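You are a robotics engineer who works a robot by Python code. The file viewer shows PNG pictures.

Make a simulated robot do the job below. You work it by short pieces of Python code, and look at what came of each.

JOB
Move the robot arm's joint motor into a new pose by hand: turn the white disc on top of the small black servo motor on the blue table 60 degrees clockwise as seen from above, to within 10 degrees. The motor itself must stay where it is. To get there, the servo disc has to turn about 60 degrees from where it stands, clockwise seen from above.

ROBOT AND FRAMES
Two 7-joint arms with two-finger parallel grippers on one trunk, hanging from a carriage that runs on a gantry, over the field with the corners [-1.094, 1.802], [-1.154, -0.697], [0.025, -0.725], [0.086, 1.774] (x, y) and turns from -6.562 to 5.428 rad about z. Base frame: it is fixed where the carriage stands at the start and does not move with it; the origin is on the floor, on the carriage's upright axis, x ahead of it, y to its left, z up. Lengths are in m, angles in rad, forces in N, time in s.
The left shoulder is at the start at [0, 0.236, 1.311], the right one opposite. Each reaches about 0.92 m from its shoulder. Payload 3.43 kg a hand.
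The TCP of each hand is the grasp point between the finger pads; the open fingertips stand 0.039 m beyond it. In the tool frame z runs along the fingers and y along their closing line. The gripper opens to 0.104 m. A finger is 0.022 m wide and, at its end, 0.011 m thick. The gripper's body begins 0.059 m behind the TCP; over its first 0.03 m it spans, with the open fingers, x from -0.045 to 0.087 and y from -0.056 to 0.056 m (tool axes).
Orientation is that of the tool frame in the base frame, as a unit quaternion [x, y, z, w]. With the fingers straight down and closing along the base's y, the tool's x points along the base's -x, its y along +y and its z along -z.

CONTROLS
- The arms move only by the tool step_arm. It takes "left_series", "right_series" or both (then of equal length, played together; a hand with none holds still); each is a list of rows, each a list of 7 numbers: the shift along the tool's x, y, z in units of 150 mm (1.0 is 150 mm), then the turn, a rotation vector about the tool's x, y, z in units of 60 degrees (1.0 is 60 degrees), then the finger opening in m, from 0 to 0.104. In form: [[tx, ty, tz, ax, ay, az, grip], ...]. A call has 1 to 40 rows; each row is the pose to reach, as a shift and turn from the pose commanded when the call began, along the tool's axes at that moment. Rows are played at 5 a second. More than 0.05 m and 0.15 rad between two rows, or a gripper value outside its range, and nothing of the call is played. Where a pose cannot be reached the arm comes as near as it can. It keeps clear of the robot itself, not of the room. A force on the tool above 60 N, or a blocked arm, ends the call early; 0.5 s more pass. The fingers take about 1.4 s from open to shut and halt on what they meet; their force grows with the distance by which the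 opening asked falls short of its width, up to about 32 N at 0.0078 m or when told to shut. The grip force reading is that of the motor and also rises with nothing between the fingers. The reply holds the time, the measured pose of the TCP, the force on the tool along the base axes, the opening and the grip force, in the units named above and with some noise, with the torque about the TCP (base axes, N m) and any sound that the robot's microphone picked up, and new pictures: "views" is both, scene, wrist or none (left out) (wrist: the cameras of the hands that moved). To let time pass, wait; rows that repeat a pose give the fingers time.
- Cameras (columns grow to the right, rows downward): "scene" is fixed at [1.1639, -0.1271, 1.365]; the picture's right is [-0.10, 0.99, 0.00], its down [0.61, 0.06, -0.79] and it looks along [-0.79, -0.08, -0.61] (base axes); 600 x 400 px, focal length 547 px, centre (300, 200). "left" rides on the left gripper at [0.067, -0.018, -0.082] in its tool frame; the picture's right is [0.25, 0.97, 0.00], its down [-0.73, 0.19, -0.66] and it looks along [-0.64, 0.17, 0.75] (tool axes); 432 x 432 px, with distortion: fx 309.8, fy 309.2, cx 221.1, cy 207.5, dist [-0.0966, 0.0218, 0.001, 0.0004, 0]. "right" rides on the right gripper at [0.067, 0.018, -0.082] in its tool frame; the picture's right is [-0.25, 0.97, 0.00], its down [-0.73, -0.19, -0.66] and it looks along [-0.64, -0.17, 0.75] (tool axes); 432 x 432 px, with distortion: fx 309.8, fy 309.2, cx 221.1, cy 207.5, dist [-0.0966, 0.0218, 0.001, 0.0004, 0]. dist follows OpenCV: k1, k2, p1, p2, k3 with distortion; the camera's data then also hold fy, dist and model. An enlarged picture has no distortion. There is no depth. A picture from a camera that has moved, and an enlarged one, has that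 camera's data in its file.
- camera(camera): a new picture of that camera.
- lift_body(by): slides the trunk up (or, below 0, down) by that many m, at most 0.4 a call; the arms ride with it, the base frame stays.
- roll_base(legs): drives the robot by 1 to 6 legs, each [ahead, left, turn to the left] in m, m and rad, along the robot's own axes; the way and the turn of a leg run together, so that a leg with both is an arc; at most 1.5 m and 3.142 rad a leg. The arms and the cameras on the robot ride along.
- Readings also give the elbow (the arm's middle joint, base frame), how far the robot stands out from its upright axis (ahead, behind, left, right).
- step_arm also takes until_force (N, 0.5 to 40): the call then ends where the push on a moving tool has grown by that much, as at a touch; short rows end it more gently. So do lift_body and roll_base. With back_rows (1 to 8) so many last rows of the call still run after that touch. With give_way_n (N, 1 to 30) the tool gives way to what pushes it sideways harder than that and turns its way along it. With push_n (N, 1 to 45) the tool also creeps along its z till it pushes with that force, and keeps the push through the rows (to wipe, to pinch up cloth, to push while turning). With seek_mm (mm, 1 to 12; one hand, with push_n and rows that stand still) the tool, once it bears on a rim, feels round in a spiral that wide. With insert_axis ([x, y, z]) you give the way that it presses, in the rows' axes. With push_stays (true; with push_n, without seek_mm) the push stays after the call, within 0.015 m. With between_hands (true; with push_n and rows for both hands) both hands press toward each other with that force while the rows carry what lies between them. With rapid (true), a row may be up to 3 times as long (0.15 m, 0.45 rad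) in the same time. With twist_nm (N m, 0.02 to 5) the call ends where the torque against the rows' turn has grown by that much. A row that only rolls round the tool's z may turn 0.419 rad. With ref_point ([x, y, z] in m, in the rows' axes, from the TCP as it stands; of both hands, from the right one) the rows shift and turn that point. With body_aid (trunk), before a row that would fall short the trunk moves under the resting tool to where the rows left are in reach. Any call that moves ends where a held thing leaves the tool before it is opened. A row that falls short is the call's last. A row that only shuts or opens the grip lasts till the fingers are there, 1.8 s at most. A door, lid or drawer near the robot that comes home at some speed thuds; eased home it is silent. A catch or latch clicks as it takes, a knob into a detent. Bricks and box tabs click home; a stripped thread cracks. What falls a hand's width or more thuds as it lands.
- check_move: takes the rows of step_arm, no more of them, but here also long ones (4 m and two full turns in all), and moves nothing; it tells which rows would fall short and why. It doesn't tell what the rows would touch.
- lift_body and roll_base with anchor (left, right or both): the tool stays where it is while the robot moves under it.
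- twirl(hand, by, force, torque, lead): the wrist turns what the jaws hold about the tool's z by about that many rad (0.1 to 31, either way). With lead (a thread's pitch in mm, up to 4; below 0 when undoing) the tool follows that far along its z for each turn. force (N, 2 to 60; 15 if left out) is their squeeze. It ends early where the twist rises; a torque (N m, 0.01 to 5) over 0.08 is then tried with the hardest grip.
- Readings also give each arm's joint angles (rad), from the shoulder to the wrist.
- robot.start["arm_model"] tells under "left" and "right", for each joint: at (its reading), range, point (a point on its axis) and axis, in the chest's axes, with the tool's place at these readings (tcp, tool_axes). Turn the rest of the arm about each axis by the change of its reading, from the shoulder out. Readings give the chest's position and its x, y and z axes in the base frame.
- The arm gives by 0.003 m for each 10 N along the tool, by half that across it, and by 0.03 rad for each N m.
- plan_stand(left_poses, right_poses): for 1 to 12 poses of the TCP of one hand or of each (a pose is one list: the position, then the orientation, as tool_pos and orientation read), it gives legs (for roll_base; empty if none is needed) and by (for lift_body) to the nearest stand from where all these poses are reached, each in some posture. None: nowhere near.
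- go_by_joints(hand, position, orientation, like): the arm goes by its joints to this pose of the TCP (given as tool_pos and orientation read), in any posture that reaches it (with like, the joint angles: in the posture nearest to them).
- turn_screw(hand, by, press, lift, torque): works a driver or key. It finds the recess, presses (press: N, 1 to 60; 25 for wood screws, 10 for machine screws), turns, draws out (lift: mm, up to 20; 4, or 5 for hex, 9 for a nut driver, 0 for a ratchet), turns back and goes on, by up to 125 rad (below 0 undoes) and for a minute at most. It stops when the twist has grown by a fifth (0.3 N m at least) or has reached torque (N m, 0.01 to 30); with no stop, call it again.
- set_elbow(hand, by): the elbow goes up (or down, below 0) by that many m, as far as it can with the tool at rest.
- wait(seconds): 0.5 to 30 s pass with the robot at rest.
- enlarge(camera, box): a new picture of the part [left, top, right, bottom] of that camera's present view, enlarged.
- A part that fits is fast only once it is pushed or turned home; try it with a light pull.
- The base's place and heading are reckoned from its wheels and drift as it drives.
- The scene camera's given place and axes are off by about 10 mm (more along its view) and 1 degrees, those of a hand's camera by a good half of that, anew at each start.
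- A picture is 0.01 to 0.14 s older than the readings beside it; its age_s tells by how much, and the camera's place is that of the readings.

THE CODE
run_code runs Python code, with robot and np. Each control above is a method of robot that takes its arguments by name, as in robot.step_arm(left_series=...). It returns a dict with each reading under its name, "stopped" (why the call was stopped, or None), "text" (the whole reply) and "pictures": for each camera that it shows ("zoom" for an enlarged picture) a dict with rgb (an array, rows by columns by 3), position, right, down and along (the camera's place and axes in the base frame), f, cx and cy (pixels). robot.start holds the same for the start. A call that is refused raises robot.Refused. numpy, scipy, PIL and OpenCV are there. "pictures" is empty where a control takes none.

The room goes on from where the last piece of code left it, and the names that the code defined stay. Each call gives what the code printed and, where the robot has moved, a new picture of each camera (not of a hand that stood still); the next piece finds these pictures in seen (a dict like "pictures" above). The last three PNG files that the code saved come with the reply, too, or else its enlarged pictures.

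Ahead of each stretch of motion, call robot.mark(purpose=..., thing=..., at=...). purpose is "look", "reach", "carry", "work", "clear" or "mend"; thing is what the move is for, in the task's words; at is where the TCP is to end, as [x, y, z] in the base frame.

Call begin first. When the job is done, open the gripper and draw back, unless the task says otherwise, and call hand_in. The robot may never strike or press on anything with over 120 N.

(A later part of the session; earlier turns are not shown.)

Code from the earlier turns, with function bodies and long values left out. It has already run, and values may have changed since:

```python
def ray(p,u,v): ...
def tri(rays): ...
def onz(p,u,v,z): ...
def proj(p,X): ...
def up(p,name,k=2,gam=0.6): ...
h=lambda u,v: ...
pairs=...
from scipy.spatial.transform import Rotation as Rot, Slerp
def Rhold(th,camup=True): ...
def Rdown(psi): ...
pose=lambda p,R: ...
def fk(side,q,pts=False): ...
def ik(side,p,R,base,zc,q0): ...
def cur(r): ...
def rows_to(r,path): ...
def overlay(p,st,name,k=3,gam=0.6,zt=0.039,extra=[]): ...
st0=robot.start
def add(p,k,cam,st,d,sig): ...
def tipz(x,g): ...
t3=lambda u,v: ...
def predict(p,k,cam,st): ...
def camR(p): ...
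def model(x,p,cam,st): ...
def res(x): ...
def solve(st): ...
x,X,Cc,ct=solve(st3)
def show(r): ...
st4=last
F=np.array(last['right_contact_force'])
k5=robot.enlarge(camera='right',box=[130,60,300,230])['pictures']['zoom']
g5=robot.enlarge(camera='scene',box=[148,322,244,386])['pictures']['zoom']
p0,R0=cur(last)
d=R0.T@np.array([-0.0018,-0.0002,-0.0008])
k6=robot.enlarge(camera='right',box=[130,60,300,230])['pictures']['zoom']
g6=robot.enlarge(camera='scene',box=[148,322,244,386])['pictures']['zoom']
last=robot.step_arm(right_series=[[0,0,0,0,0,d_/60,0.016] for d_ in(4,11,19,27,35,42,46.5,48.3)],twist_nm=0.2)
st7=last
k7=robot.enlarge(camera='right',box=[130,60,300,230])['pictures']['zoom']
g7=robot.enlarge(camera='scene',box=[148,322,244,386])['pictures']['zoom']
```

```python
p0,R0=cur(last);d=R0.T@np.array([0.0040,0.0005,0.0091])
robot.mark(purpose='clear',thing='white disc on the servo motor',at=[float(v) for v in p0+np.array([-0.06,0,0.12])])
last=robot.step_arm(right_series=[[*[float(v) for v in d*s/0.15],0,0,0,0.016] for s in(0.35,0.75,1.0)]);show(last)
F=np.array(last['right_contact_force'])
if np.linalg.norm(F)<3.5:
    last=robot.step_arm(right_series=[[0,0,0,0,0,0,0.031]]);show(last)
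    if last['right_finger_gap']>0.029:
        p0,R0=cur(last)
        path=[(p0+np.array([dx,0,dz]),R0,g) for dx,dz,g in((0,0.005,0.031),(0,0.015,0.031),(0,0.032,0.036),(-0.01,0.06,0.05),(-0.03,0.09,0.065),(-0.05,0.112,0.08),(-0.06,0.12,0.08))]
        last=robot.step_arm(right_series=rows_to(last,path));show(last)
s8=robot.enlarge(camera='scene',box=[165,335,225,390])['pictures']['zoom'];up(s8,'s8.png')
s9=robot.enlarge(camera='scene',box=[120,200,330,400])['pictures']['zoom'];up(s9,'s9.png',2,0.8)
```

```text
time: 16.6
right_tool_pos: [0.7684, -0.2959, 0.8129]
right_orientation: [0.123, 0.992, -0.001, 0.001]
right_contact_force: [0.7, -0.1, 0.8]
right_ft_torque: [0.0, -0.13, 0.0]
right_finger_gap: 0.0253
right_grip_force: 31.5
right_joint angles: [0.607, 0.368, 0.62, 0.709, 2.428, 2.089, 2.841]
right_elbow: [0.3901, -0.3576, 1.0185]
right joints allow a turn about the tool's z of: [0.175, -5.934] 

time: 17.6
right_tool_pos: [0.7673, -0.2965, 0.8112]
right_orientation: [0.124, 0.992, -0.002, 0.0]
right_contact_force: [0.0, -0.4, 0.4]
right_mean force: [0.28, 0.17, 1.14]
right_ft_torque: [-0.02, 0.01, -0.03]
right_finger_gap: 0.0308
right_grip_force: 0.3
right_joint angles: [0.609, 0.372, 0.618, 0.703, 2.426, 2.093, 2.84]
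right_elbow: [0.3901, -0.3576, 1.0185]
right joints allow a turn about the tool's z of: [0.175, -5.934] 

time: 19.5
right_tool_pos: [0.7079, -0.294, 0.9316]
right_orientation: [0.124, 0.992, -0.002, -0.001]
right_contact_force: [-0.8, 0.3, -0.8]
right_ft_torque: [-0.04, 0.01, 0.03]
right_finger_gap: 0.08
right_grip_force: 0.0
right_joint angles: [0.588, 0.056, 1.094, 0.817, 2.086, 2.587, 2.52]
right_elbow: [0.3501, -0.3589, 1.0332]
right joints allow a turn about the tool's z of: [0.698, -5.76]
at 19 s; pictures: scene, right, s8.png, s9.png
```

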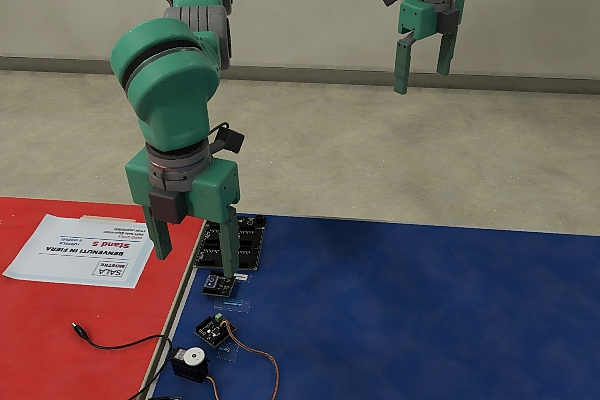

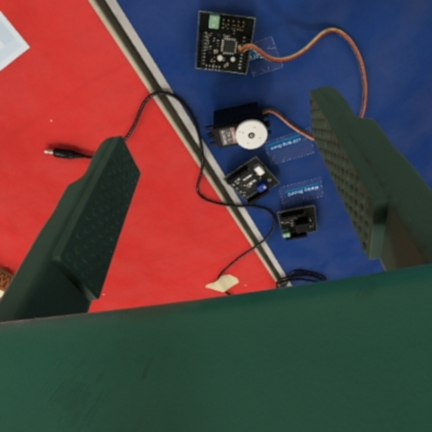

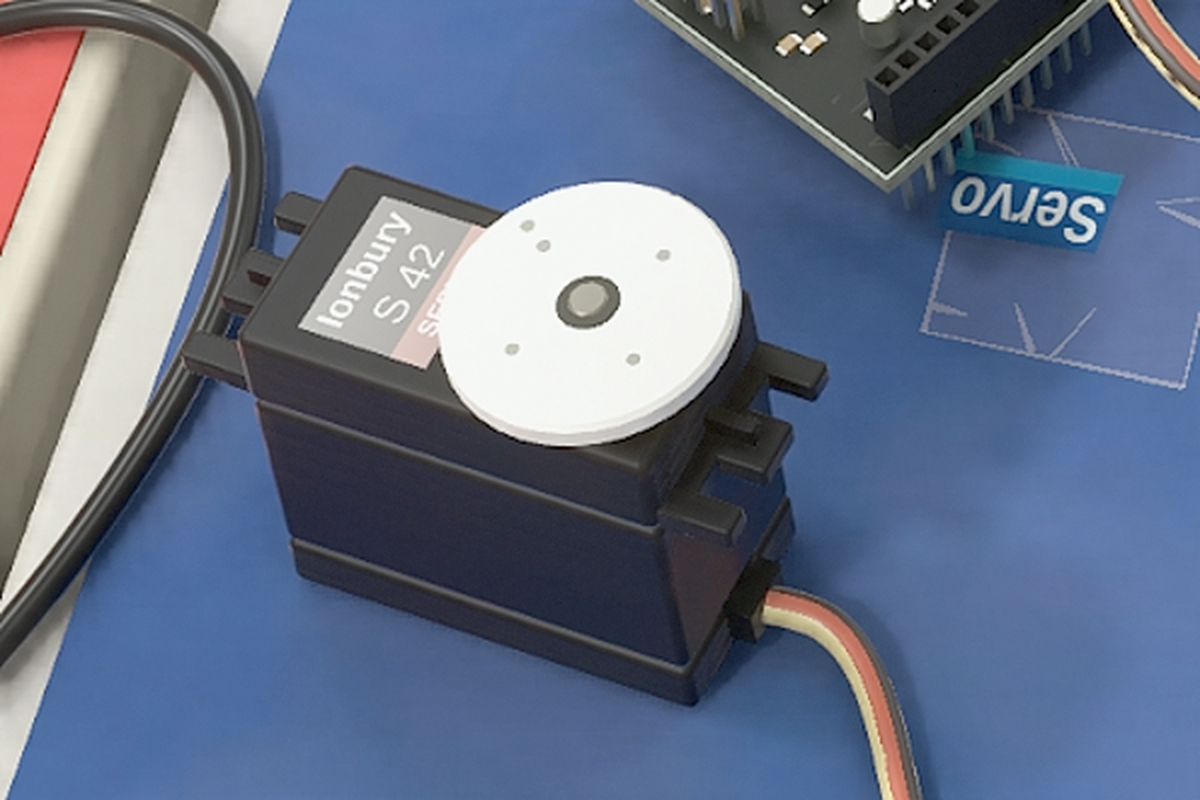

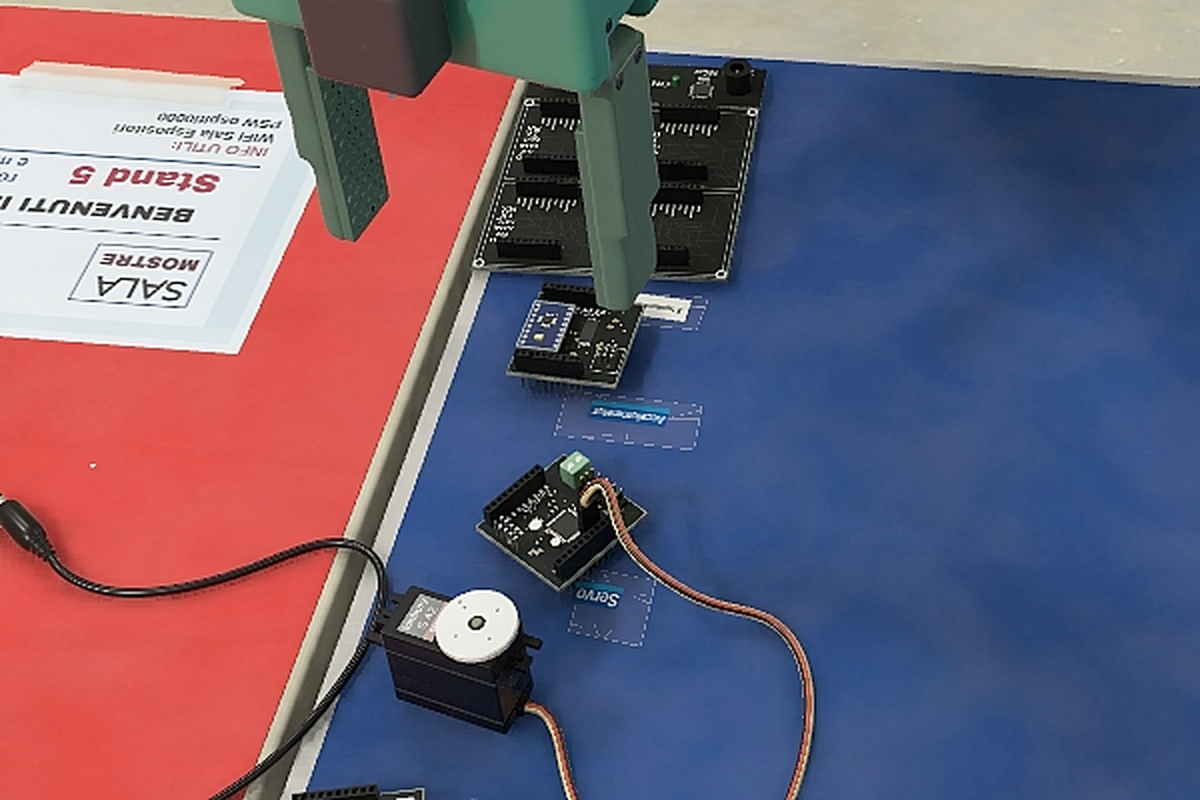

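```python
q,_,_=model(x,s8,'s',st0)
def meas(D):
    Q={k:onz(q,*h(*v),X[k][2]) for k,v in D.items()}
    az=lambda d:np.degrees(np.arctan2(d[1],d[0]))
    return np.array([az(Q['ptr']-Q['h3']),az(Q['h4']-Q['h2']),az(Q['l3']-Q['l2']),az(Q['l2']-Q['l1'])]),np.mean([Q[k] for k in('h1','h2','h3','h4')],0)
a0,c0=meas({**{k:pairs[k][0] for k in('ptr','h1','h2','h3','h4')},'l1':(410,194),'l2':(329,325),'l3':(453,365)})
a1,c1=meas({'ptr':(527,225),'h1':(543,245),'h2':(663,255),'h3':(633,358),'h4':(512,349),'l1':(382,196),'l2':(299,327),'l3':(423,369)})
print('angle change (disc, disc, case, case)',a1-a0,'shift mm',1000*(c1-c0))
```

```text
angle change (disc, disc, case, case) [-59.8289 -59.7262  -0.8081  -0.5186] shift mm [ 0.6604 -2.4849  0.    ]
at 19 s; pictures: none, as the robot has not moved
```

Request:
hand_in()

```text
Handed in.
```

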